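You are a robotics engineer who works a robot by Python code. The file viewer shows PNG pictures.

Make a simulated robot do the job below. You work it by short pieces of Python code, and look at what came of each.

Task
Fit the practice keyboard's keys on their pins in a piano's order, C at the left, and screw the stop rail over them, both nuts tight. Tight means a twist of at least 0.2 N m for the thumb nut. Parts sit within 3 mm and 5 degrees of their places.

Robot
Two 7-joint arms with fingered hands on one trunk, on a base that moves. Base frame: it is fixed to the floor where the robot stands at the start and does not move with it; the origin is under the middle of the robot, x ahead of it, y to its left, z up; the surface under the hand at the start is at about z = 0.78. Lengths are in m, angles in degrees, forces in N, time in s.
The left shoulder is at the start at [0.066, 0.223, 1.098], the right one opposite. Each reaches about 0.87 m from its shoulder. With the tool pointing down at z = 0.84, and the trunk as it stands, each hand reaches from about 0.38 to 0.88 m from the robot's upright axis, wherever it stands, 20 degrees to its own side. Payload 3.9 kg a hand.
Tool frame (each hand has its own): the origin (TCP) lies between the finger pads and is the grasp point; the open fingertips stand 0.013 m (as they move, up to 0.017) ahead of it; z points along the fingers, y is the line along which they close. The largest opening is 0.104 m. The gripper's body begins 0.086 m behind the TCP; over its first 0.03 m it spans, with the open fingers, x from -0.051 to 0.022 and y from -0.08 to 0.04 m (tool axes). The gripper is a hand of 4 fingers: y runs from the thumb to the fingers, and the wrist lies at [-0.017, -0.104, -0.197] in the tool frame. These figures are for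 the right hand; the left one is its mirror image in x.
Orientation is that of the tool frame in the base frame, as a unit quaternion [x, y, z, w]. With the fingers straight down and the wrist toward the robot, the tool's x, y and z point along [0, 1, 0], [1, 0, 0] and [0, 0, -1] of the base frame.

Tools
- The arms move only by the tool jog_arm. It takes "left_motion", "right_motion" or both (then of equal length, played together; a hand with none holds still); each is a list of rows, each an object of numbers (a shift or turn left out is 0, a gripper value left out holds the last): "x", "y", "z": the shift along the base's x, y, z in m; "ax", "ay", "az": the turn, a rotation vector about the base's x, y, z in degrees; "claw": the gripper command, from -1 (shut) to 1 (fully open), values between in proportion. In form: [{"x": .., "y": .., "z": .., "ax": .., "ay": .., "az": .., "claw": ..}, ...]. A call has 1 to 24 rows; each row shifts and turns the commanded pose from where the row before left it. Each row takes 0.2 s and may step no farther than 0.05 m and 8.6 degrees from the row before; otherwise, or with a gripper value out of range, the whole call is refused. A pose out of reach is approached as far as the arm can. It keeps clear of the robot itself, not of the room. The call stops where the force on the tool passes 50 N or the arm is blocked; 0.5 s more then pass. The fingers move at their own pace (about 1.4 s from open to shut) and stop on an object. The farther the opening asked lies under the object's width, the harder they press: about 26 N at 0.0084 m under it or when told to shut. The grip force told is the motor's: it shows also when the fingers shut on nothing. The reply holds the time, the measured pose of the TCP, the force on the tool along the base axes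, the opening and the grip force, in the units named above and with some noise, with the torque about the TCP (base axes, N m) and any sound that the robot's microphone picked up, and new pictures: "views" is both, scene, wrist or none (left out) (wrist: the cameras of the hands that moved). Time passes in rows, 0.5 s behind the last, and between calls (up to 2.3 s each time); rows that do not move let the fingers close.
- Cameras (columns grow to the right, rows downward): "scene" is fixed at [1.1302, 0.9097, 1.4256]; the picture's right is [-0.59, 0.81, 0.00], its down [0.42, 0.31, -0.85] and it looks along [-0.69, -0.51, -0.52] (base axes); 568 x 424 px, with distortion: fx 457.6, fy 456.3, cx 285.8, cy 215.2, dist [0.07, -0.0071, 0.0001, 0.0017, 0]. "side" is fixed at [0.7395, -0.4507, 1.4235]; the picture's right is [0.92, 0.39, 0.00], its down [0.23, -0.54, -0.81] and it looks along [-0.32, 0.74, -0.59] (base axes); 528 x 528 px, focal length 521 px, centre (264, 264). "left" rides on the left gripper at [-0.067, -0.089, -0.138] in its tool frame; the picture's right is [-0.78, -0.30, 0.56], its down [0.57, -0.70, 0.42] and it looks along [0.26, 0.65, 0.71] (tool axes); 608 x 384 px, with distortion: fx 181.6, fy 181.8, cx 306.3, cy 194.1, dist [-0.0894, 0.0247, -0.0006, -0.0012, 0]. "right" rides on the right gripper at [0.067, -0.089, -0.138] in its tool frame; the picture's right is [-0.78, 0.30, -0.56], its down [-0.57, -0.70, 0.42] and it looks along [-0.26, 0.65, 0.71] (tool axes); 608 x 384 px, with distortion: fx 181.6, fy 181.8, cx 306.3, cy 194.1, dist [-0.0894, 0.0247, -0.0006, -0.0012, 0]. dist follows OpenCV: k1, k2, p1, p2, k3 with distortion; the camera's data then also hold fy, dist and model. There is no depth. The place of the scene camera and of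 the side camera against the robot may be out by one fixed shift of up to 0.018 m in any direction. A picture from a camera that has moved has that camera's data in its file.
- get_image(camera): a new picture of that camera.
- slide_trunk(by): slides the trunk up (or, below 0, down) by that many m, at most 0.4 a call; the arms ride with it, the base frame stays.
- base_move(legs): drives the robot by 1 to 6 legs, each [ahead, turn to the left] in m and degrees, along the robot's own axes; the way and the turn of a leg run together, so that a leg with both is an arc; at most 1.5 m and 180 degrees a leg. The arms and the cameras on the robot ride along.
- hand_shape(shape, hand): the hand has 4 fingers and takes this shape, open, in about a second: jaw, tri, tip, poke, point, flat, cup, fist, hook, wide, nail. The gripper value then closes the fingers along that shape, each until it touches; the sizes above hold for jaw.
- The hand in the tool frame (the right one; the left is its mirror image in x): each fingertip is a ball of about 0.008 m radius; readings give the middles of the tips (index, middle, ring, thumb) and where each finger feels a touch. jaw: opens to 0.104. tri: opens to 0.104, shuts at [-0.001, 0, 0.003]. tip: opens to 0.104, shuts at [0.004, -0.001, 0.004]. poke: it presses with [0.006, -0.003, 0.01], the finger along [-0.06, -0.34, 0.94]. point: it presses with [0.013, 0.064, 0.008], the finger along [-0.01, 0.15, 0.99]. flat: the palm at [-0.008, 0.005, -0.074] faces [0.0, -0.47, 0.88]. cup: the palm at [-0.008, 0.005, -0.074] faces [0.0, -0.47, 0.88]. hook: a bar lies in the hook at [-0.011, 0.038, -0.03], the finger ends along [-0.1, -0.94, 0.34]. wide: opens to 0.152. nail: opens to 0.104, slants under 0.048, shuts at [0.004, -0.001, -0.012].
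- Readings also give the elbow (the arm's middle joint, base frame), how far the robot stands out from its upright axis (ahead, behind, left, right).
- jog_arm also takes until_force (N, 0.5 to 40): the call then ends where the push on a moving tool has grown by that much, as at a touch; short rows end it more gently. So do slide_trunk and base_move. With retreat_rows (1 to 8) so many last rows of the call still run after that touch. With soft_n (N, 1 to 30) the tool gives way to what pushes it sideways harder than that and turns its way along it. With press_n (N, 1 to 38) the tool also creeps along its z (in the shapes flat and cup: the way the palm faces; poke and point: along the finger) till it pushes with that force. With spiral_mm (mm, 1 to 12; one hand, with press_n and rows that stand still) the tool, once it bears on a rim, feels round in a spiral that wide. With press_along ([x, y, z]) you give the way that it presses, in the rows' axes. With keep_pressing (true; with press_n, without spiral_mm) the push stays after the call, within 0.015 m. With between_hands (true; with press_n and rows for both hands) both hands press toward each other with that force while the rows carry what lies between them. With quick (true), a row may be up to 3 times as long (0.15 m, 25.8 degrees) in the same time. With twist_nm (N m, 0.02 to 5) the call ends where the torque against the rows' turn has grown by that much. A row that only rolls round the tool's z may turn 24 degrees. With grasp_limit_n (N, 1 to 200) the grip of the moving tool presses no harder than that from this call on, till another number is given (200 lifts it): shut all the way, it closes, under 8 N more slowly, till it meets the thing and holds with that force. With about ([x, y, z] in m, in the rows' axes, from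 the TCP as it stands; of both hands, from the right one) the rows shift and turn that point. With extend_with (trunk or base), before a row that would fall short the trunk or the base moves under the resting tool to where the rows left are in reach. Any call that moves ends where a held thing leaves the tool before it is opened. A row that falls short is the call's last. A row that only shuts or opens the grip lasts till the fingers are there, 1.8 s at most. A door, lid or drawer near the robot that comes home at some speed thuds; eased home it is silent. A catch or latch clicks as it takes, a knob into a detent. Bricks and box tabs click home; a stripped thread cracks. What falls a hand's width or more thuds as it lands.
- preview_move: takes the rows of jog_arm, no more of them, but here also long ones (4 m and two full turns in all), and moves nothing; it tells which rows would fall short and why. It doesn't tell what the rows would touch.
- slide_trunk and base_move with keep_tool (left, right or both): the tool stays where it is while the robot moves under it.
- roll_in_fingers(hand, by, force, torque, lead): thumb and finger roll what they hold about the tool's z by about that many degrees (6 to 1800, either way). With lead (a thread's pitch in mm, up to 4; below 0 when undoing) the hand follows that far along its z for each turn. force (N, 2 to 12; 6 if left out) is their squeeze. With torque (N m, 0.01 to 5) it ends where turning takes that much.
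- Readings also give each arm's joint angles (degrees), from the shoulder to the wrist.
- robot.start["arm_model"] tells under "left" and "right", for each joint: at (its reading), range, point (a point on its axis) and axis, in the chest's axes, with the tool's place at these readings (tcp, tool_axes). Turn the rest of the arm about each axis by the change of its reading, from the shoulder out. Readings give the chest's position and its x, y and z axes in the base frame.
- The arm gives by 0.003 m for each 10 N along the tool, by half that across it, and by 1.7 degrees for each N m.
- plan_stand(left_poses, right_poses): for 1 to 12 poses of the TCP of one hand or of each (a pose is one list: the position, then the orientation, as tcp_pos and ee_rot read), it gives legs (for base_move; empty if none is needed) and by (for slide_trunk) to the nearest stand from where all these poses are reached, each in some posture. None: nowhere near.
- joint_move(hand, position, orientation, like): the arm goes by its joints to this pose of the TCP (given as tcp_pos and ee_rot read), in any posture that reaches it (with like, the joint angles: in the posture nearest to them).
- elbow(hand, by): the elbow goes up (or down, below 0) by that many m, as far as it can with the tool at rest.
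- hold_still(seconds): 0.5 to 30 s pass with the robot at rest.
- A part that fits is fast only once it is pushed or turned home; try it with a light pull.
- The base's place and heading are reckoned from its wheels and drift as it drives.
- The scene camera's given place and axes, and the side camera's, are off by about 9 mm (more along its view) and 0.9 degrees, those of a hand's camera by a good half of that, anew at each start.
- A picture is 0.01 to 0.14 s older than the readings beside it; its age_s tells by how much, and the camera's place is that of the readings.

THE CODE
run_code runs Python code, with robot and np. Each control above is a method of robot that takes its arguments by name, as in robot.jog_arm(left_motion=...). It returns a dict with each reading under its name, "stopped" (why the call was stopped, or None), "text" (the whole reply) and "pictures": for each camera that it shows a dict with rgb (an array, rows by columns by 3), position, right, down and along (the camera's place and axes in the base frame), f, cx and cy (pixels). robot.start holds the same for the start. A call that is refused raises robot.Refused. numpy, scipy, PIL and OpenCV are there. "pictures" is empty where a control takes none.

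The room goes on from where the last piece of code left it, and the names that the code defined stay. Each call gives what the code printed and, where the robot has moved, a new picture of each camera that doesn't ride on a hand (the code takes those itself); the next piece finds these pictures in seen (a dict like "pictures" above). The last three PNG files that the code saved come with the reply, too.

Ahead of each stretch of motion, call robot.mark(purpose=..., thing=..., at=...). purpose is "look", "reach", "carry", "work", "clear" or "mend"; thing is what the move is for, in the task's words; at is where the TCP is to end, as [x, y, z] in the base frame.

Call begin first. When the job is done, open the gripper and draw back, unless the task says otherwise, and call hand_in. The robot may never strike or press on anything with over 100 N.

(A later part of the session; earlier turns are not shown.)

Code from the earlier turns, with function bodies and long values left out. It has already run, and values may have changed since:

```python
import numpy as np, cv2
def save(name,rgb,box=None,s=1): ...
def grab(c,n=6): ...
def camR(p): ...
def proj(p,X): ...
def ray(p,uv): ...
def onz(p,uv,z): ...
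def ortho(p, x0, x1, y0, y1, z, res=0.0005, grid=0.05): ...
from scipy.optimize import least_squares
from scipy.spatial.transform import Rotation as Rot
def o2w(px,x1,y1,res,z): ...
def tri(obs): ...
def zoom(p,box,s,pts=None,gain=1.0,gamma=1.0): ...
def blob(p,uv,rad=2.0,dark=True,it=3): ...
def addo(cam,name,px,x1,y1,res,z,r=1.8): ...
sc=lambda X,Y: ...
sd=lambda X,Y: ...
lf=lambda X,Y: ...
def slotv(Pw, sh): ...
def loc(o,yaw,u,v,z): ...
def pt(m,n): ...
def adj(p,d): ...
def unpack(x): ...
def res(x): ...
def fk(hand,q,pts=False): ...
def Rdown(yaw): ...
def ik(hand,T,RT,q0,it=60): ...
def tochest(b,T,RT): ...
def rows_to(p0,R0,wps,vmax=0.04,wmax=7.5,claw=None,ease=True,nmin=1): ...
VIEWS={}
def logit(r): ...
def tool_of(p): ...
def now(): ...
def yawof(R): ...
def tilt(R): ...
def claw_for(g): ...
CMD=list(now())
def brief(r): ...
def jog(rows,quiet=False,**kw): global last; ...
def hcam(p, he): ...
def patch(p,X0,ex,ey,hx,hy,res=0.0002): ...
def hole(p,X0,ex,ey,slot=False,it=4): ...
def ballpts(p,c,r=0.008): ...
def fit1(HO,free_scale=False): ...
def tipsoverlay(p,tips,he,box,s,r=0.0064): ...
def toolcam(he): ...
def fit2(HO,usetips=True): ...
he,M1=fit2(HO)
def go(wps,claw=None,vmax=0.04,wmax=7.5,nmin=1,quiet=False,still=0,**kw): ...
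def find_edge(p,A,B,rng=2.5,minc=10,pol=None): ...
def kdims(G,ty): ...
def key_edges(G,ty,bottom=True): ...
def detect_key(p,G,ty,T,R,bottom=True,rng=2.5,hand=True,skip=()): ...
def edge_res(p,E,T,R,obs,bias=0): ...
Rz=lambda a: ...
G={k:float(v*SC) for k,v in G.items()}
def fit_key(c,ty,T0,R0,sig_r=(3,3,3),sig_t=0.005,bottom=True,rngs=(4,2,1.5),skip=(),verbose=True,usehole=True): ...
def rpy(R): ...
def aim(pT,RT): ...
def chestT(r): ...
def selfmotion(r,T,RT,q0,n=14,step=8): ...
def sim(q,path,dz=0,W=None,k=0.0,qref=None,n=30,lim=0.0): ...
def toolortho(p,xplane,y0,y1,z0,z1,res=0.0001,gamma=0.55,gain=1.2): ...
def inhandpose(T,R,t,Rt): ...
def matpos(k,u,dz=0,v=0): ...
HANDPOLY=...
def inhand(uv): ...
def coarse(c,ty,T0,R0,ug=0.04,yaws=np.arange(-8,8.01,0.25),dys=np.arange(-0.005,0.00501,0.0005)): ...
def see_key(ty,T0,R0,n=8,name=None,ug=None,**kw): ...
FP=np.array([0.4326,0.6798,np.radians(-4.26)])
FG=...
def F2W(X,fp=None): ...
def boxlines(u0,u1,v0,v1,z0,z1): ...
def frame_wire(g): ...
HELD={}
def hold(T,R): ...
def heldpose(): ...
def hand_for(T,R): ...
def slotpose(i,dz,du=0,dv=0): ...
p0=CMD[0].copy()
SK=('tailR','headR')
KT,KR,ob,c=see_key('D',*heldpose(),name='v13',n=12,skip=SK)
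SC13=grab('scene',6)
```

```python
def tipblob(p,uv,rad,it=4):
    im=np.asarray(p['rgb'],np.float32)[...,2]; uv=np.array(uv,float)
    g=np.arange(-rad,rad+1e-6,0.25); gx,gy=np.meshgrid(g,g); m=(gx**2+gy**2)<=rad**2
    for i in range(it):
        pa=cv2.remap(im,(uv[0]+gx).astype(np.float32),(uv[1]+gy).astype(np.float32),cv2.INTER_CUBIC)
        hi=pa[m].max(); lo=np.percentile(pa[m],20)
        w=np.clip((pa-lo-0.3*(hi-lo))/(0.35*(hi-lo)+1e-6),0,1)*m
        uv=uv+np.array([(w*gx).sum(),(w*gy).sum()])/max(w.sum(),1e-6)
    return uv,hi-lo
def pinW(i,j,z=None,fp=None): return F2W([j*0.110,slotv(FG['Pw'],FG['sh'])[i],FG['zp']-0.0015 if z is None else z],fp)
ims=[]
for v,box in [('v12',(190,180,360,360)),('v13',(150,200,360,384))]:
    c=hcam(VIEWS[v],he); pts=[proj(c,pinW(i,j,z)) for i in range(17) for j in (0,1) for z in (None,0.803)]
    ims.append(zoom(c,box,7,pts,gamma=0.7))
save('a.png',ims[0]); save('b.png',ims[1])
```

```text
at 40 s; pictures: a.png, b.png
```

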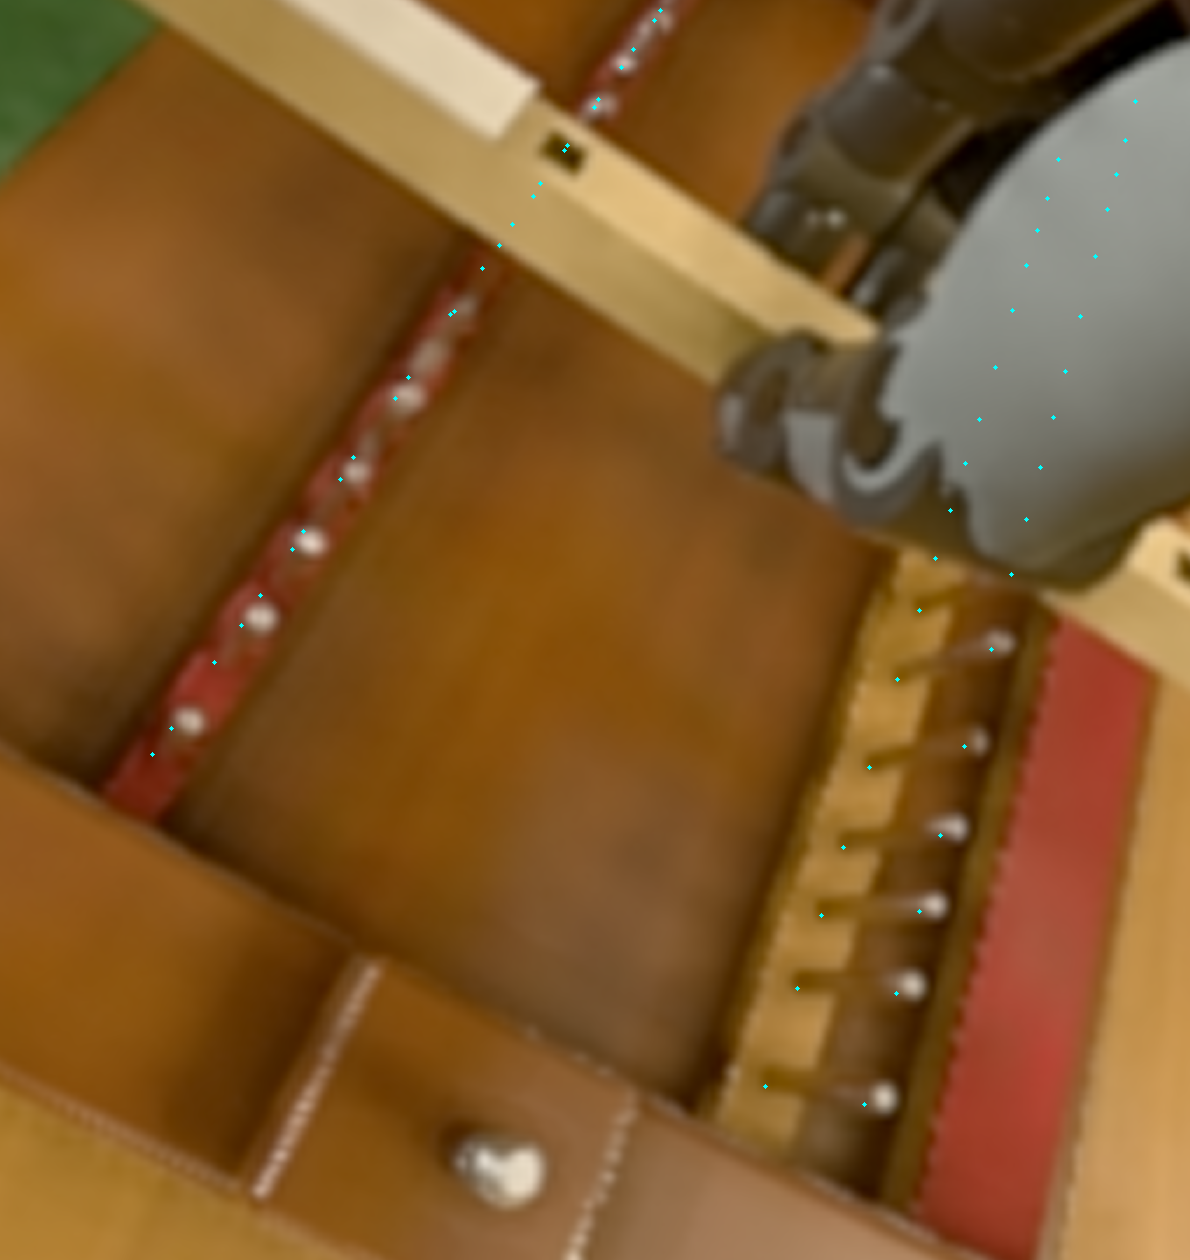

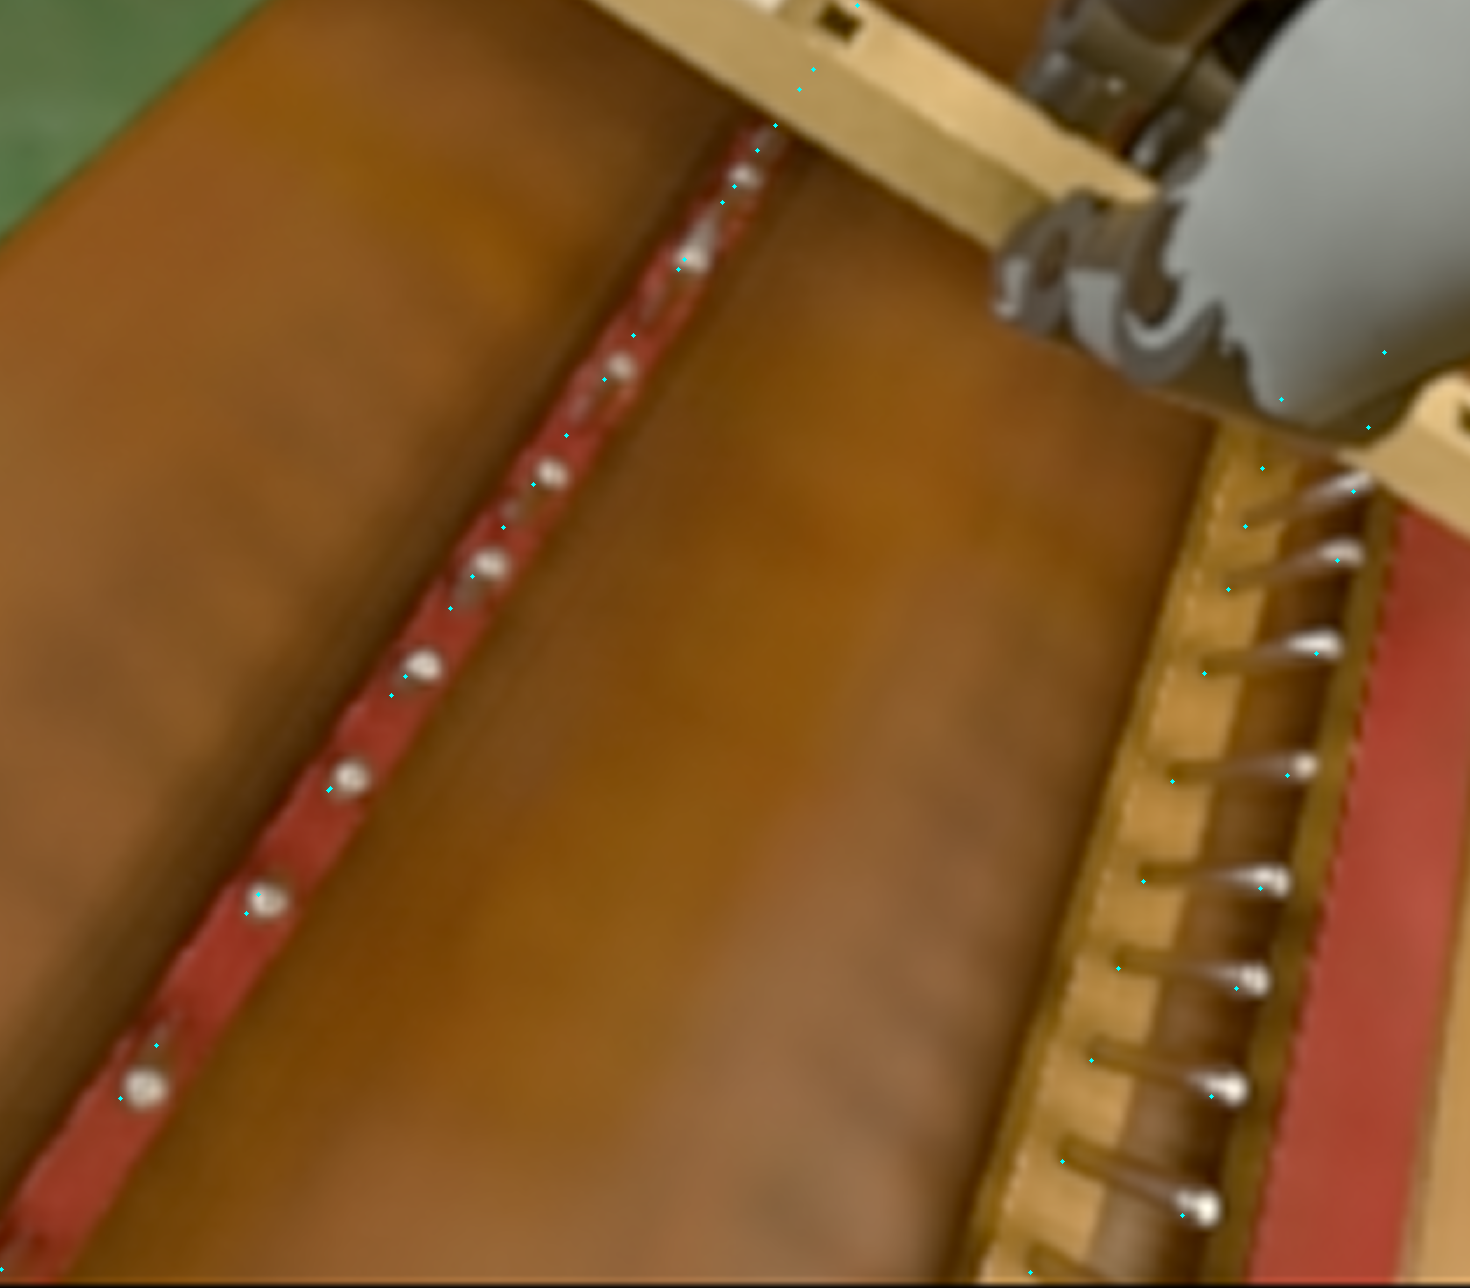

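```python
def key_boxes(ty,T,R,m=0.0015):
    w,off=kdims(G,ty); B=[]
    if ty=='b':
        B+=[((G['uBF'],-w/2,-G['h']),(G['uR'],w/2,0)),((G['uBF'],-w/2,0),(G['uP'],w/2,0.0125))]
    else: B+=[((G['uH'],-w/2,-G['h']),(G['uR'],w/2,0.002)),((G['uF'],off-G['wH']/2,-G['h']),(G['uH'],off+G['wH']/2,0.002))]
    return [(T,R,np.array(a)-m,np.array(b)+m) for a,b in B]
def occluded(cpos,X,boxes):
    for T,R,lo,hi in boxes:
        o=R.T@(cpos-T); d=R.T@(X-cpos)
        with np.errstate(divide='ignore',invalid='ignore'):
            t0=(lo-o)/d; t1=(hi-o)/d
        a=np.minimum(t0,t1).max(); b=np.maximum(t0,t1).min()
        if a<b and a<1 and b>0: return True
    return False
def frame_boxes(g,m=0.0):
    T=F2W([0,0,0]); R=Rz(FP[2]); B=[]
    for s in (1,-1):
        a,b=sorted([s*g['vi'],s*g['vo']])
        B+=[((g['uF'],a,g['zT']),(g['uB'],b,g['zc'])),((g['l0'],a,g['zc']),(g['l1'],b,g['zl']))]
    return [(T,R,np.array(a)-m,np.array(b)+m) for a,b in B]
GRN=(-1.0,1.0,0.0); RED=(1.0,-1.6,0.6); YEL=(0.5,0.8,0.0)
FG.update(uF=-0.159,g0=-0.1385,g1=-0.081,f0=-0.004,f1=0.005,zBf=0.792,zgF=0.794,voL=0.148,voR=0.149,viR=0.1213,viL=0.1213,zcL=0.8205,zcR=0.8205,zp=0.836,du1=0.110,dv1=0.0,zp1=0.836,b0=0.104,b1=0.118,k0=0.146,k1=0.168)
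def frame_edges(g):
    E=[]
    def add(tag,A,B,inw,mix,n,occ=True):
        A=np.array(A,float);B=np.array(B,float)
        for i in range(n): E.append((tag,A+(B-A)*i/n,A+(B-A)*(i+1)/n,np.array(inw,float),mix,occ))
    V=0.112
    add('g0',(g['g0'],-V,g['zg']),(g['g0'],V,g['zg']),(1,0,0),GRN,16)
    add('g1',(g['g1'],-V,g['zg']),(g['g1'],V,g['zg']),(-1,0,0),GRN,16)
    add('gL',(g['g0']+0.004,g['viL'],g['zg']),(g['g1']-0.004,g['viL'],g['zg']),(0,-1,0),GRN,4,False)
    add('k0',(g['k0'],-V,g['zk']),(g['k0'],V,g['zk']),(1,0,0),RED,16)
    add('k1',(g['k1'],-V,g['zk']),(g['k1'],V,g['zk']),(-1,0,0),RED,16)
    add('b0',(g['b0'],-V,g['zb']),(g['b0'],V,g['zb']),(1,0,0),YEL,16)
    add('oL',(g['uF']+0.005,g['voL'],g['zcL']),(0.025,g['voL'],g['zcL']),(0,1,0),YEL,12,False)
    add('oL',(0.10,g['voL'],g['zcL']),(0.175,g['voL'],g['zcL']),(0,1,0),YEL,5,False)
    add('iR',(-0.13,-g['viR'],g['zcR']),(-0.09,-g['viR'],g['zcR']),(0,1,0),GRN,4,False)
    add('iR',(0.150,-g['viR'],g['zcR']),(0.160,-g['viR'],g['zcR']),(0,1,0),RED,1,False)
    add('oR',(g['uF']+0.005,-g['voR'],g['zcR']),(0.02,-g['voR'],g['zcR']),(0,-1,0),YEL,12,False)
    add('oR',(0.11,-g['voR'],g['zcR']),(0.175,-g['voR'],g['zcR']),(0,-1,0),YEL,4,False)
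    return E
def pinF(g,i,j): return np.array([j*g['du1'],slotv(g['Pw'],g['sh'])[i]+j*g['dv1'],(g['zp1'] if j else g['zp'])-0.0015])
def detect_frame(c,boxes,rng,filled=(),pins=True,maxd=0.30):
    ob=[]; fb=frame_boxes(FG,0.001); cp_=c['position']
    for i,(tag,A,B,inw,mix,occ) in enumerate(frame_edges(FG)):
        a,b=F2W(A),F2W(B)
        if (camR(c)@(a-cp_))[2]<0.04 or (camR(c)@(b-cp_))[2]<0.04: continue
        if any(inhand(proj(c,x)) or occluded(cp_,x,boxes+(fb if occ else [])) for x in (a,b)): continue
        if tag=='oR' and (Rz(FP[2]).T@(cp_-a))[1]<-0.002: continue
        e=find_edge(c,a,b,rng,8,(F2W((A+B)/2+inw*0.003),mix))
        if e is not None: ob.append((i,tag,e[0],e[1],0))
    pb=[]
    if pins:
      for i in range(17):
        for j in (0,1):
            X=F2W(pinF(FG,i,j)); u0=proj(c,X); d=np.linalg.norm(X-cp_)
            if i in filled or d>maxd or not(8<u0[0]<600 and 6<u0[1]<378) or cv2.pointPolygonTest(HANDPOLY,(float(u0[0]),float(u0[1])),True)>-5: continue
            if occluded(cp_,X,[(T,R,lo-0.002,hi+0.002) for T,R,lo,hi in boxes]): continue
            k=i+1 if i<16 else 15; sp=np.linalg.norm(proj(c,F2W(pinF(FG,k,j)))-u0)
            if sp<8.5: continue
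            uv,ct=tipblob(c,u0,min(4.5,0.42*sp))
            if ct>35 and np.linalg.norm(uv-u0)<rng+1: pb.append((i,j,uv))
    return ob,pb
def frame_res(c,g,fp,ob,pb):
    E=frame_edges(g); r=[]
    if ob:
        uv=proj(c,F2W(np.array([(E[o[0]][1]+E[o[0]][2])/2 for o in ob]),fp)); r.append(np.array([(u-o[2])@o[3] for u,o in zip(uv,ob)])/0.3)
    if pb: r.append(((proj(c,F2W(np.array([pinF(g,i,j) for i,j,_ in pb]),fp))-np.array([p[2] for p in pb]))/0.3).ravel())
    return np.concatenate(r) if r else np.zeros(0)
FV=['v0','v1','v2','v8','v11','v12','v13']; VBOX={v:[] for v in FV}
for v in ['v11','v12','v13']:
    c=hcam(VIEWS[v],he); t,Rt=tool_of(VIEWS[v]); T_,R_=coarse(c,'D',t+Rt@HELD['a'],Rt@HELD['R']); VBOX[v]=key_boxes('D',T_,R_,0.003)
FK=['g0','g1','zg','viL','k0','k1','zk','b0','zb','voL','zcL','viR','voR','zcR','Pw','sh','zp','zp1']
FP=FP+np.array([0.0015,0.0015,0]); dv={v:np.zeros(6) for v in FV}; FG0=dict(FG)
for it,rng in enumerate([4,2.5,1.5,1.5]):
    OB={v:detect_frame(adj(hcam(VIEWS[v],he),dv[v]),VBOX[v],rng,pins=v in('v1','v12','v13')) for v in FV}
    def un(x):
        g=dict(FG); g.update(zip(FK,x[3:])); return x[:3],g,{v:x[3+len(FK)+6*i:9+len(FK)+6*i] for i,v in enumerate(FV)}
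    def rs(x):
        fp,g,dv=un(x)
        return np.concatenate([frame_res(adj(hcam(VIEWS[v],he),dv[v]),g,fp,*OB[v]) for v in FV]+[np.r_[dv[v][:3]/0.0008,dv[v][3:]/0.002] for v in FV]+[(x[3:3+len(FK)]-[FG0[k] for k in FK])/0.004])
    S=least_squares(rs,np.r_[FP,[FG[k] for k in FK],np.concatenate([dv[v] for v in FV])],x_scale=0.001,loss='soft_l1')
    FP,FG,dv=un(S.x)
print(FP[:2],np.degrees(FP[2]),{k:round(1000*float(FG[k]),2) for k in FK})
def frep(c,ob,pb):
    r_=frame_res(c,FG,FP,ob,[])*0.3
    print('   ',{t:(sum(o[1]==t for o in ob),round(float(np.median([a for a,o in zip(r_,ob) if o[1]==t])),2)) for t in dict.fromkeys(o[1] for o in ob)})
    if pb: print('    pins',[(i,j,*map(float,(proj(c,F2W(pinF(FG,i,j)))-uv).round(1))) for i,j,uv in pb])
for v in FV:
    print(v,(dv[v][:3]*1000).round(2),np.degrees(dv[v][3:]).round(2)); frep(adj(hcam(VIEWS[v],he),dv[v]),*OB[v])
```

```text
[0.43380405 0.68092637] -4.213679494664563 {'g0': -139.63, 'g1': -79.61, 'zg': 795.81, 'viL': 118.35, 'k0': 138.02, 'k1': 163.35, 'zk': 807.26, 'b0': 100.3, 'zb': 799.2, 'voL': 149.19, 'zcL': 819.97, 'viR': 119.53, 'voR': 149.07, 'zcR': 819.98, 'Pw': 23.44, 'sh': 3.06, 'zp': 837.65, 'zp1': 836.97}
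v0 [-0.17  0.36  0.16] [0.08 0.02 0.04]
    {'g0': (16, -0.01), 'g1': (16, -0.01), 'gL': (4, -0.04), 'k0': (2, 0.31), 'k1': (1, 0.17), 'b0': (5, -0.17), 'oL': (17, -0.02), 'oR': (7, 0.09)}
v1 [0.11 0.32 1.09] [ 0.01 -0.09 -0.  ]
    {'g0': (16, -0.04), 'g1': (16, 0.05), 'gL': (4, 0.09), 'oL': (14, -0.03), 'iR': (4, -0.02)}
    pins [(15, 0, 0.0, -0.0), (16, 0, 0.2, 0.0)]
v2 [ 0.06 -0.37  0.36] [ 0.17  0.14 -0.07]
    {'g0': (14, -0.03), 'g1': (14, -0.01), 'gL': (4, 0.02), 'k0': (9, -0.0), 'k1': (4, 0.06), 'b0': (14, 0.08), 'oL': (15, -0.03), 'iR': (3, 0.01)}
v8 [ 0.18  0.04 -1.37] [0.16 0.03 0.04]
    {'g0': (14, 0.01), 'g1': (14, -0.02), 'gL': (4, -0.08), 'k0': (2, 0.47), 'b0': (5, -0.42), 'oL': (17, -0.04), 'iR': (2, 0.07)}
v11 [-0.02  0.61 -0.15] [ 0.02 -0.01  0.  ]
    {'g0': (15, 0.03), 'g1': (15, -0.05), 'gL': (4, -0.1), 'oL': (12, -0.02), 'iR': (3, 0.0)}
v12 [-0.19 -0.56  0.  ] [ 0.15  0.   -0.03]
    {'g0': (10, 0.04), 'g1': (11, 0.03), 'gL': (4, -0.01), 'k0': (6, 0.03), 'k1': (6, -0.04), 'b0': (2, 0.07), 'oL': (9, -0.04), 'iR': (4, 0.04), 'oR': (10, 0.08)}
    pins [(4, 0, 1.0, -0.1), (11, 0, 1.6, -1.3), (11, 1, 0.5, 0.3), (12, 0, 0.2, -0.3), (12, 1, -0.4, -0.3), (13, 0, -0.2, 0.2), (13, 1, 0.1, 0.2), (14, 0, -0.2, 0.1), (14, 1, -0.2, -0.1), (15, 0, -0.3, 0.1), (15, 1, -0.2, 0.1), (16, 0, -0.1, 0.2), (16, 1, -0.7, -0.3)]
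v13 [ 0.03 -0.39 -0.62] [ 0.02 -0.04  0.01]
    {'g0': (7, -0.01), 'g1': (10, -0.02), 'k0': (6, -0.06), 'k1': (6, -0.03), 'b0': (7, 0.15), 'oL': (11, 0.03)}
    pins [(3, 0, 0.8, 0.1), (3, 1, 1.4, -0.0), (4, 0, -0.1, 0.8), (4, 1, 1.8, 0.2), (5, 0, -0.1, 0.3), (5, 1, -0.3, -0.0), (6, 0, -0.1, 0.0), (6, 1, 1.0, 0.1), (7, 0, 0.0, 0.2), (7, 1, 0.2, -0.0), (8, 0, -0.1, 0.0), (8, 1, 0.0, -0.2), (9, 0, -0.1, -0.1), (9, 1, -0.2, -0.3), (10, 0, 0.3, -0.1), (11, 0, -0.3, -0.3)]
at 40 s; pictures: none, as the robot has not moved
```

```python
PLACED={}
def placed_boxes(): return [b for i,(ty,T,R) in PLACED.items() for b in key_boxes(ty,T,R)]
def fit_frame(c,boxes,verbose=True):
    d=np.zeros(6)
    for rng in (3.5,2,1.5):
        ob,pb=detect_frame(adj(c,d),boxes,rng,filled=set(PLACED))
        S=least_squares(lambda d:np.r_[frame_res(adj(c,d),FG,FP,ob,pb),d[:3]/0.001,d[3:]/0.002],d,x_scale=0.001,loss='soft_l1' if rng>3 else 'cauchy'); d=S.x
    if verbose:
        sdv=np.sqrt(np.diag(np.linalg.inv(S.jac.T@S.jac)))
        print('  frame: edges',len(ob),'pins',len(pb),'cam corr',(d[:3]*1000).round(2),np.degrees(d[3:]).round(2),'sd',(sdv[:3]*1000).round(2),'med px',(np.median(np.abs(S.fun[:-6]))*0.3).round(2))
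    return d,ob,pb
def key_vs_pins(i,T,R):
    Rf=Rz(FP[2]); out=[]
    for j in (0,1):
        X=T+R@np.array([j*0.110,0,-0.020]); out.append(Rf.T@(X-F2W([j*0.110,slotv(FG['Pw'],FG['sh'])[i],FG['zp']]))*1000)
    return np.array(out),rpy(Rf.T@R)
ST={}
def measure(i,ty,ug=0.04,n=10,name=None,held=True,T0=None,R0=None,pic=None,verbose=True):
    p=grab('right',n); c=hcam(p,he); t,Rt=tool_of(p)
    if T0 is None: T0,R0=heldpose()
    if held: T0,R0=coarse(c,ty,T0,R0,ug,yaws=np.arange(-3,3.01,0.25),dys=np.arange(-0.003,0.00301,0.0005))
    T,R,ob=fit_key(c,ty,T0,R0,verbose=False,skip=SK); T,R,ob=fit_key(c,ty,T,R,rngs=(2.5,1.5),skip=SK,verbose=verbose)
    if held: HELD['a']=Rt.T@(T-t); HELD['R']=Rt.T@R
    a,b=inhandpose(T,R,t,Rt)
    d,fo,pb=fit_frame(c,key_boxes(ty,T,R,0.002)+placed_boxes(),verbose); c2=adj(c,d)
    Rd=Rot.from_rotvec(d[3:]).as_matrix(); T2=c2['position']+Rd@(T-c['position']); R2=Rd@R
    e,ang=key_vs_pins(i,T2,R2)
    print('  in hand',(a*1000).round(2),rpy(b).round(2),'| holes-pins (u,v,z): front',e[0].round(2),'back',e[1].round(2),'rpy',ang.round(2))
    ST.update(T=T2,R=R2,t=c2['position']+Rd@(t-c['position']),Rt=Rd@Rt,e=e,c=c2,ob=ob,fo=fo,pb=pb,ang=ang)
    if name: VIEWS[name]=p
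    if pic: save(pic,zoom(c2,(80,60,440,384),4,[o[2] for o in ob]+[o[2] for o in fo]+[o[2] for o in pb],gamma=0.7))
    return e
def slotpose(i,dz,du=0,dv=0): return F2W([du,slotv(FG['Pw'],FG['sh'])[i]+dv,FG['zp']+0.020+dz]),Rz(FP[2])
def to_key(Td,Rd):
    """commanded hand pose that brings the measured key to (Td,Rd)"""
    dR=Rd@ST['R'].T; t_new=Td+dR@(ST['t']-ST['T'])
    return CMD[0]+(t_new-ST['t']),dR@CMD[1]
e=measure(2,'D',pic='a.png')
c=ST['c']; im,gx,gy=patch(c,F2W([0,0.0,0.806]),Rz(FP[2])[:,0],Rz(FP[2])[:,1],0.012,0.06,0.0002)
pr=np.median(im,0)@np.array(RED); print([(round(u*1000,1),int(a)) for u,a in zip(gx[0][::3],pr[::3])])
```

```text
fit n 49 med 0.04 sd mm [0.22 0.09 0.11] deg [0.23 0.08 0.06] {'woodL': (6, -0.29), 'tailL': (9, 0.02), 'headL': (5, -0.11), 'woodR': (7, -0.0), 'rear': (1, -0.01), 'front': (2, 0.02), 'plate': (1, -0.97), 'bot': (14, -0.02), 'both': (4, 0.14)} [array([ 0.04, -0.24])]
  frame: edges 48 pins 16 cam corr [-0.02 -0.41 -0.66] [ 0.02 -0.05  0.01] sd [0.22 0.24 0.12] med px 0.08
  in hand [-41.53   3.18   0.28] [-2.08 -1.39 -2.56] | holes-pins (u,v,z): front [-2.66 -0.47  6.77] back [-2.69  1.69  6.8 ] rpy [-0.05 -0.02  1.12]
[(np.float64(-12.0), 19), (np.float64(-11.4), 18), (np.float64(-10.8), 17), (np.float64(-10.2), 17), (np.float64(-9.6), 16), (np.float64(-9.0), 16), (np.float64(-8.4), 16), (np.float64(-7.8), 16), (np.float64(-7.2), 16), (np.float64(-6.6), 16), (np.float64(-6.0), 20), (np.float64(-5.4), 24), (np.float64(-4.8), 32), (np.float64(-4.2), 45), (np.float64(-3.6), 55), (np.float64(-3.0), 63), (np.float64(-2.4), 64), (np.float64(-1.8), 62), (np.float64(-1.2), 60), (np.float64(-0.6), 58), (np.float64(0.0), 61), (np.float64(0.6), 64), (np.float64(1.2), 67), (np.float64(1.8), 68), (np.float64(2.4), 67), (np.float64(3.0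), 61), (np.float64(3.6), 53), (np.float64(4.2), 44), (np.float64(4.8), 33), (np.float64(5.4), 26), (np.float64(6.0), 22), (np.float64(6.6), 20), (np.float64(7.2), 20), (np.float64(7.8), 20), (np.float64(8.4), 20), (np.float64(9.0), 20), (np.float64(9.6), 20), (np.float64(10.2), 20), (np.float64(10.8), 21), (np.float64(11.4), 22), (np.float64(12.0), 23)]
at 40 s; pictures: a.png
```

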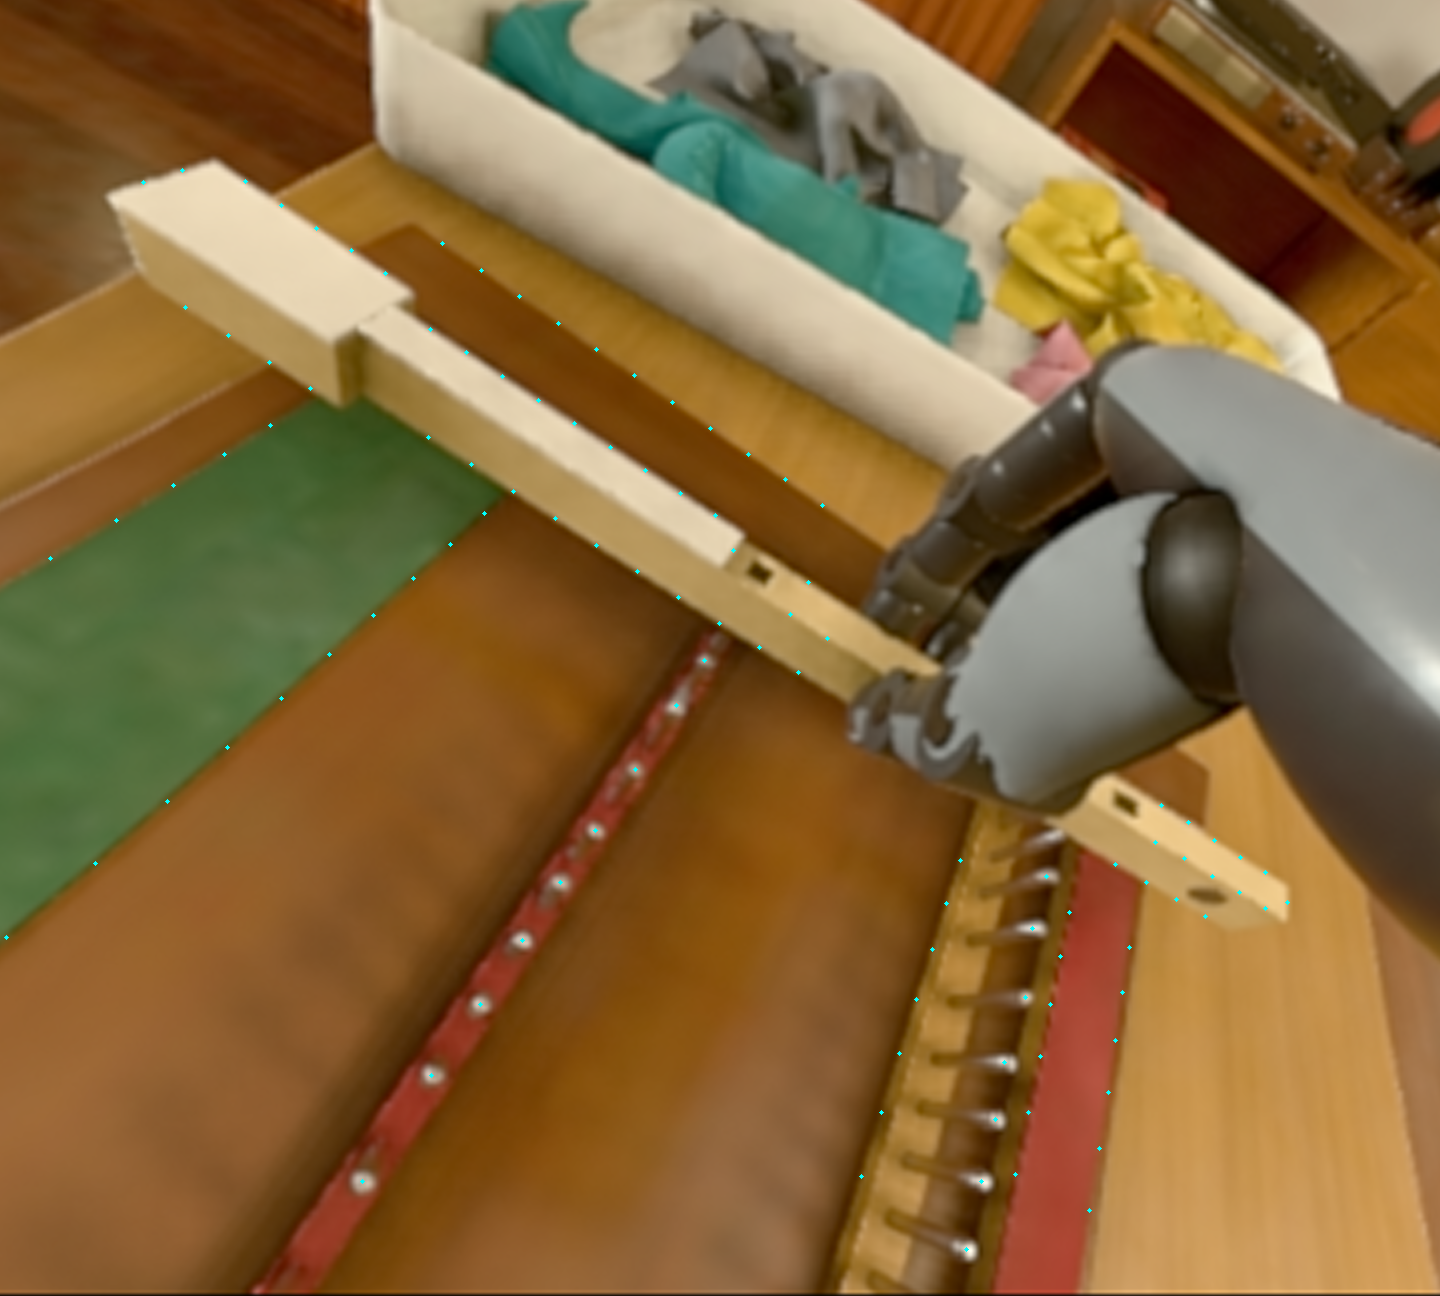

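```python
r=go([to_key(*slotpose(2,0.0025))],vmax=0.003,still=1)
e=measure(2,'D')
```

```text
t 41.1 tcp [0.4815 0.7573 0.8605] yaw 88.67 tilt [2.28 7.25] | cmd-meas [ 0.8 -0.6  0.1] F [-0.5, 0.3, -0.1] T [-0.01, -0.02, -0.03] gap 0.0041 grip 14.9 stop None
   right_fingertips: [[0.0081, 0.0092, 0.0047], [-0.0107, 0.0107, 0.0042], [-0.029, 0.0104, 0.0017], [-0.0017, -0.0111, 0.0025]]
   right_touch: [[0.0088, 0.0057, 0.0037], [-0.0109, 0.0041, 0.0037], [-0.0299, 0.0033, 0.0001], [-0.0015, -0.0042, 0.0034]]
   right_joint angles: [93.6, 32.9, -74.1, 59.3, 109.1, -56.2, -8.2]
   right joints allow a turn about the tool's z of: [100.0, -20.0]
  fit n 49 med 0.05 sd mm [0.32 0.1  0.12] deg [0.24 0.11 0.07] {'woodL': (6, -0.31), 'tailL': (9, 0.05), 'headL': (5, -0.13), 'woodR': (7, 0.03), 'rear': (1, -0.03), 'front': (2, 0.02), 'plate': (1, -0.8), 'bot': (14, 0.01), 'both': (4, 0.08)} [array([ 0.11, -0.21])]
  frame: edges 49 pins 16 cam corr [ 0.34  0.65 -0.94] [ 0.01 -0.01 -0.07] sd [0.2  0.23 0.11] med px 0.08
  in hand [-41.38   3.09   0.25] [-2.02 -1.34 -2.46] | holes-pins (u,v,z): front [ 0.9  -0.67  3.21] back [0.9  0.02 3.13] rpy [0.05 0.04 0.36]
at 41 s; pictures: scene, side
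```

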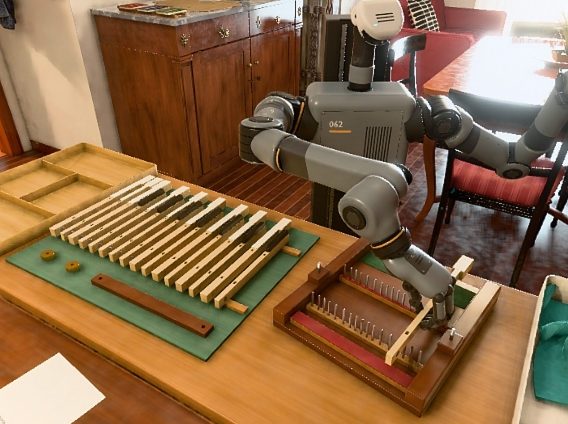

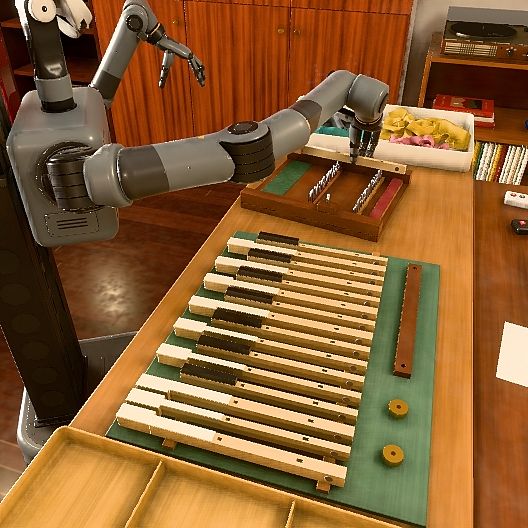

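```python
r=go([to_key(*slotpose(2,0.0007))],vmax=0.0015,still=1,until_force=2)
e=measure(2,'D')
```

```text
t 42.0 tcp [0.4806 0.7585 0.8586] yaw 88.15 tilt [2.2  7.26] | cmd-meas [ 0.9 -1.3 -0.5] F [0.4, 0.3, -0.3] T [0.0, -0.01, 0.0] gap 0.0041 grip 14.4 stop None
   right_fingertips: [[0.0081, 0.0092, 0.0047], [-0.0107, 0.0107, 0.0042], [-0.029, 0.0104, 0.0017], [-0.0017, -0.0111, 0.0025]]
   right_touch: [[0.0086, 0.0057, 0.0043], [-0.0107, 0.0045, 0.0054], [-0.0306, 0.0025, -0.0005], [-0.0003, -0.0049, 0.0029]]
   right_joint angles: [93.5, 33.1, -74.5, 60.1, 108.6, -55.6, -7.2]
   right joints allow a turn about the tool's z of: [100.0, -20.0]
  fit n 49 med 0.04 sd mm [0.2  0.09 0.11] deg [0.22 0.07 0.05] {'woodL': (6, -0.3), 'tailL': (9, 0.04), 'headL': (5, -0.17), 'woodR': (7, 0.01), 'rear': (1, -0.03), 'front': (2, 0.03), 'plate': (1, -0.1), 'bot': (14, 0.0), 'both': (4, 0.13)} [array([0.6 , 0.03])]
  frame: edges 50 pins 15 cam corr [ 0.05 -0.28 -1.55] [ 0.11 -0.11 -0.08] sd [0.23 0.27 0.13] med px 0.09
  in hand [-40.76   3.01   0.34] [-2.04 -1.13 -2.32] | holes-pins (u,v,z): front [0.47 0.05 1.01] back [0.47 0.01 0.67] rpy [-0.01  0.18 -0.02]
at 42 s; pictures: scene, side
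```

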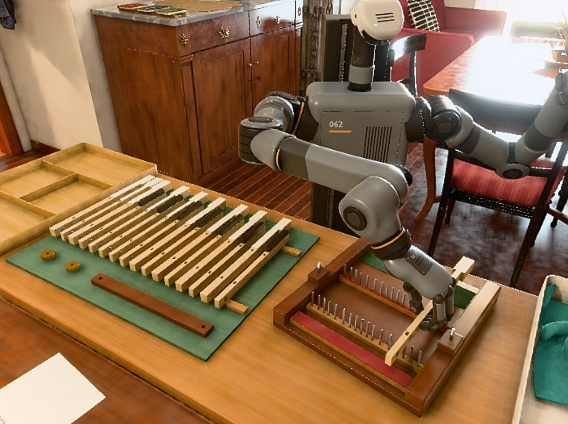

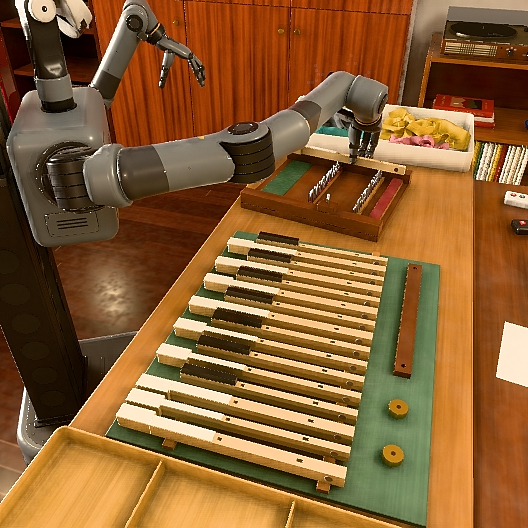

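```python
robot.mark(purpose='carry',thing='key D onto its pins',at=[float(v) for v in now()[0]-[0,0,0.0165]])
r=jog([dict(x=-0.0003,z=-0.001),dict(z=-0.001),dict(z=-0.0012),dict(z=-0.0015),dict(z=-0.002),dict(z=-0.003),dict(z=-0.0035),dict(z=-0.0033),dict(x=0.0),dict(x=0.0)],until_force=2.5)
e=measure(2,'D',pic='a.png')
S_=grab('scene',4); save('b.png',zoom(S_,(370,250,500,380),9))
```

```text
t 44.1 tcp [0.4807 0.7587 0.8434] yaw 88.19 tilt [2.23 7.2 ] | cmd-meas [ 0.4 -1.5 -1.8] F [0.0, 0.5, -0.1] T [0.02, -0.06, 0.04] gap 0.0047 grip 14.8 stop None
   right_mean force: [0.12, 0.34, -0.5]
   right_fingertips: [[0.0081, 0.0092, 0.0047], [-0.0107, 0.0107, 0.0042], [-0.0299, 0.0092, 0.0002], [0.0005, -0.0115, 0.0025]]
   right_touch: [[0.0071, 0.005, 0.0042], [-0.011, 0.0043, 0.0033], [-0.0302, 0.0027, -0.0003], [-0.0016, -0.0049, 0.0027]]
   right_joint angles: [92.0, 32.9, -74.8, 60.8, 107.7, -54.3, -7.2]
   right joints allow a turn about the tool's z of: [100.0, -20.0]
  fit n 49 med 0.06 sd mm [0.12 0.1  0.12] deg [0.24 0.06 0.04] {'woodL': (6, -0.23), 'tailL': (9, 0.06), 'headL': (5, -0.16), 'woodR': (7, 0.06), 'rear': (1, -0.02), 'front': (2, 0.16), 'plate': (1, -0.02), 'bot': (14, 0.01), 'both': (4, 0.03)} [array([ 0.08, -0.31])]
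  frame: edges 41 pins 17 cam corr [-0.59  0.03 -2.39] [ 0.01 -0.09 -0.04] sd [0.21 0.21 0.11] med px 0.09
  in hand [-40.96   3.45   0.06] [-2.41 -1.38 -2.64] | holes-pins (u,v,z): front [ -0.24   0.56 -15.5 ] back [ -0.24   0.04 -15.29] rpy [-0.45 -0.11 -0.27]
at 44 s; pictures: scene, side, a.png, b.png
```

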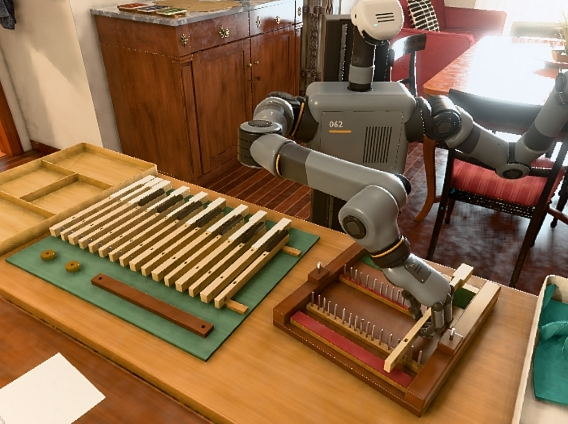

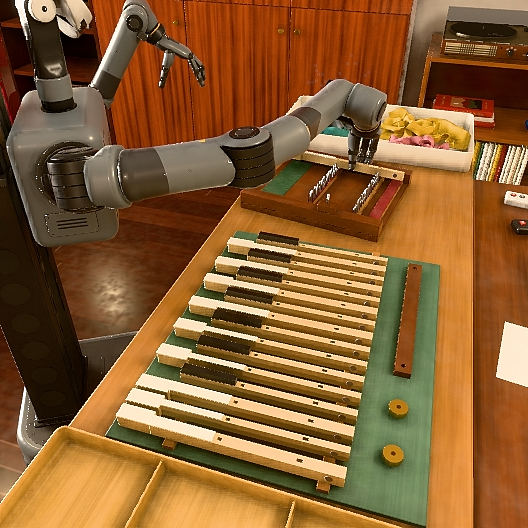

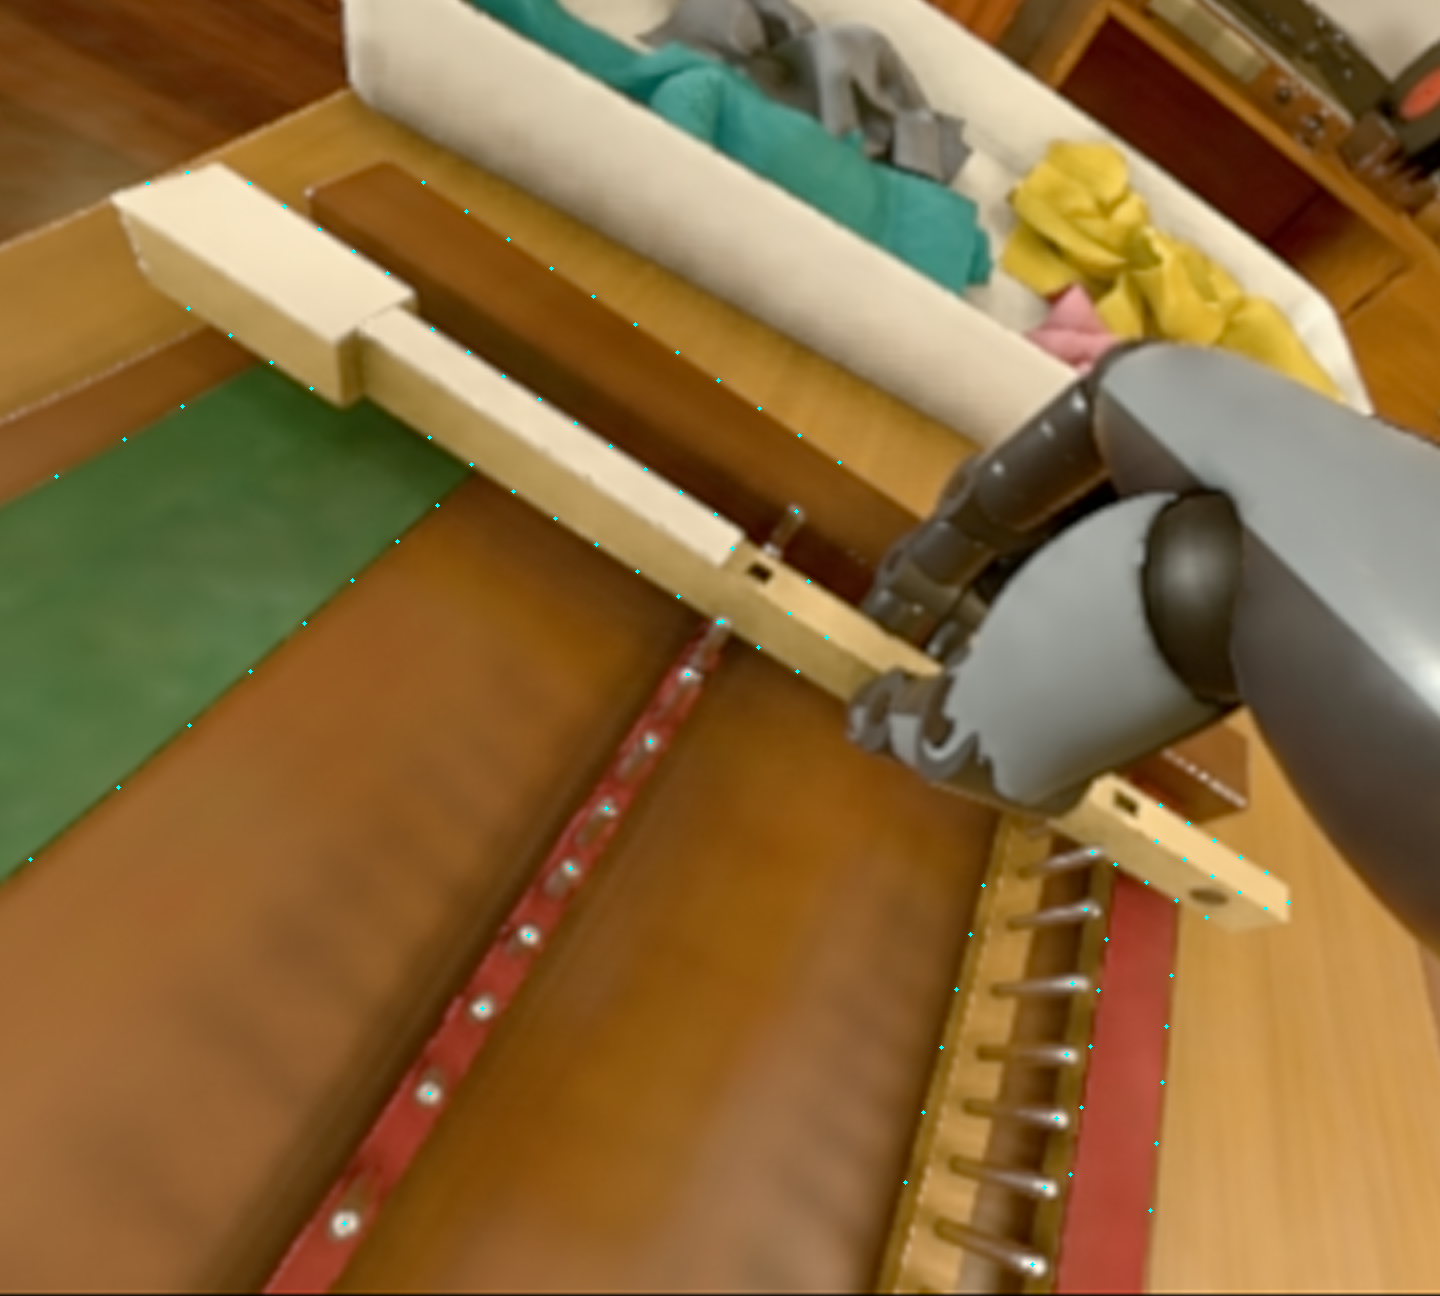

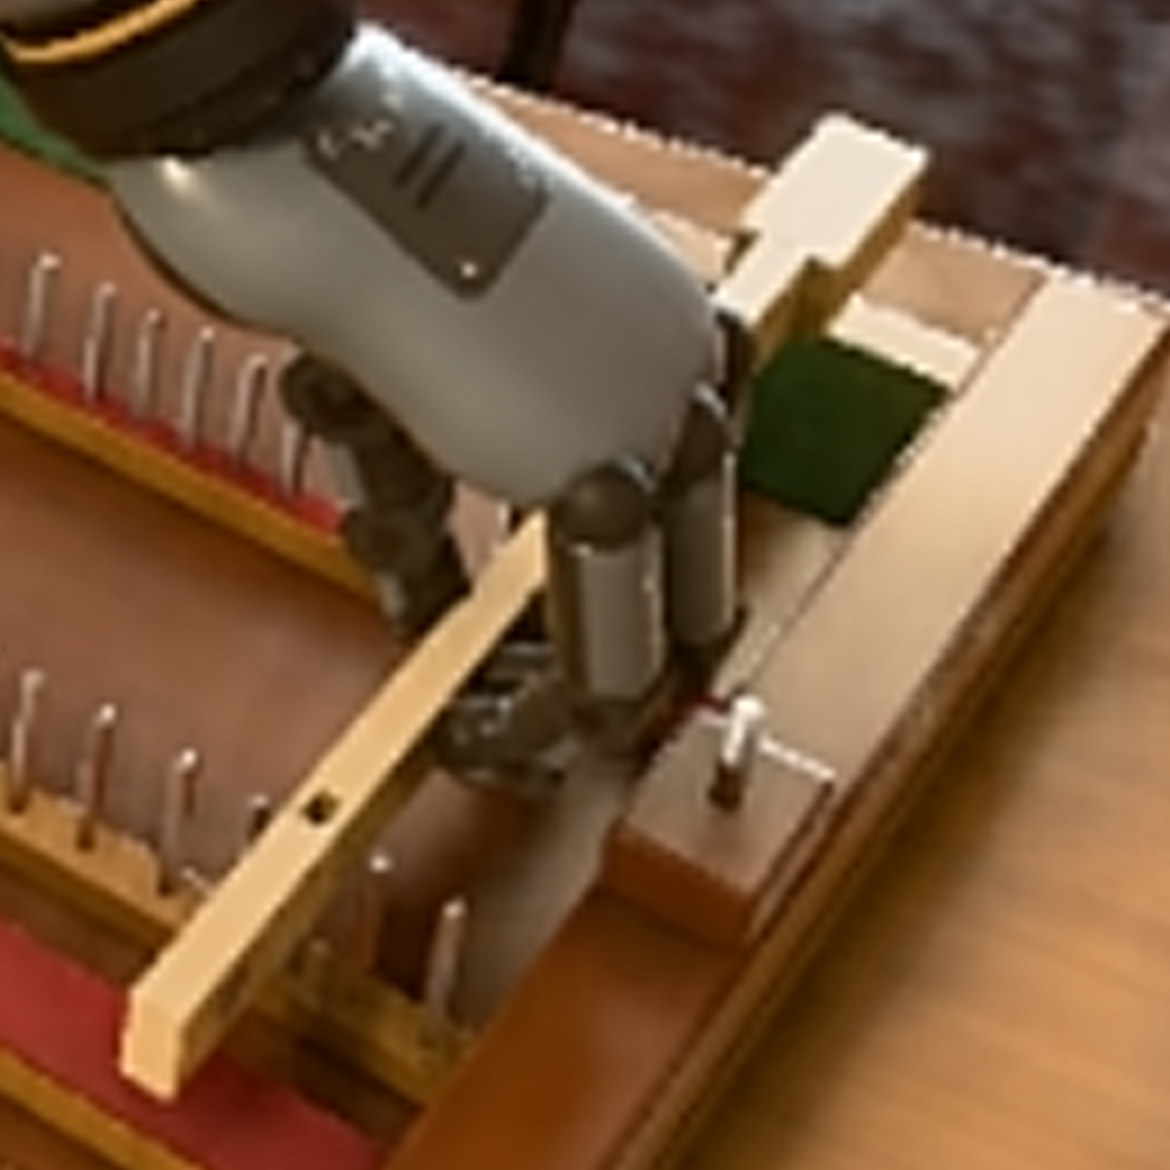

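```python
robot.mark(purpose='clear',thing='key D (let go)',at=[float(v) for v in now()[0]])
r=jog([dict(claw=claw_for(0.017))])
T0,R0=slotpose(2,-0.031)
e=measure(2,'D',held=False,T0=T0,R0=R0,pic='a.png')
S_=grab('scene',4); save('b.png',zoom(S_,(370,250,500,380),7))
```

```text
t 45.3 tcp [0.4807 0.7586 0.8438] yaw 88.15 tilt [2.25 7.23] | cmd-meas [ 0.4 -1.4 -2.2] F [-0.8, -0.3, 0.5] T [0.04, 0.01, 0.02] gap 0.0148 grip 0.1 stop None
   right_mean force: [0.05, 0.12, -0.22]
   right_fingertips: [[0.0077, 0.0165, 0.0044], [-0.0107, 0.0167, 0.0036], [-0.0312, 0.0152, 0.001], [0.0, -0.0171, 0.0032]]
   right_joint angles: [92.0, 32.9, -74.8, 60.8, 107.7, -54.3, -7.1]
   right joints allow a turn about the tool's z of: [100.0, -20.0]
  fit n 50 med 0.04 sd mm [0.14 0.1  0.13] deg [0.24 0.07 0.04] {'woodL': (6, -0.16), 'tailL': (9, 0.02), 'headL': (5, -0.08), 'woodR': (7, 0.05), 'rear': (1, -0.03), 'front': (2, 0.01), 'plate': (1, -0.06), 'bot': (15, 0.03), 'both': (4, 0.0)} [array([0.04, 0.26])]
  frame: edges 42 pins 17 cam corr [-0.55  0.08 -2.37] [ 0.01 -0.07 -0.04] sd [0.2  0.21 0.12] med px 0.1
  in hand [-39.76   2.44 -17.16] [-2.29 -1.37 -2.41] | holes-pins (u,v,z): front [  0.57   0.22 -32.32] back [  0.57   0.07 -32.22] rpy [-0.31 -0.05 -0.08]
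at 45 s; pictures: scene, side, a.png, b.png
```

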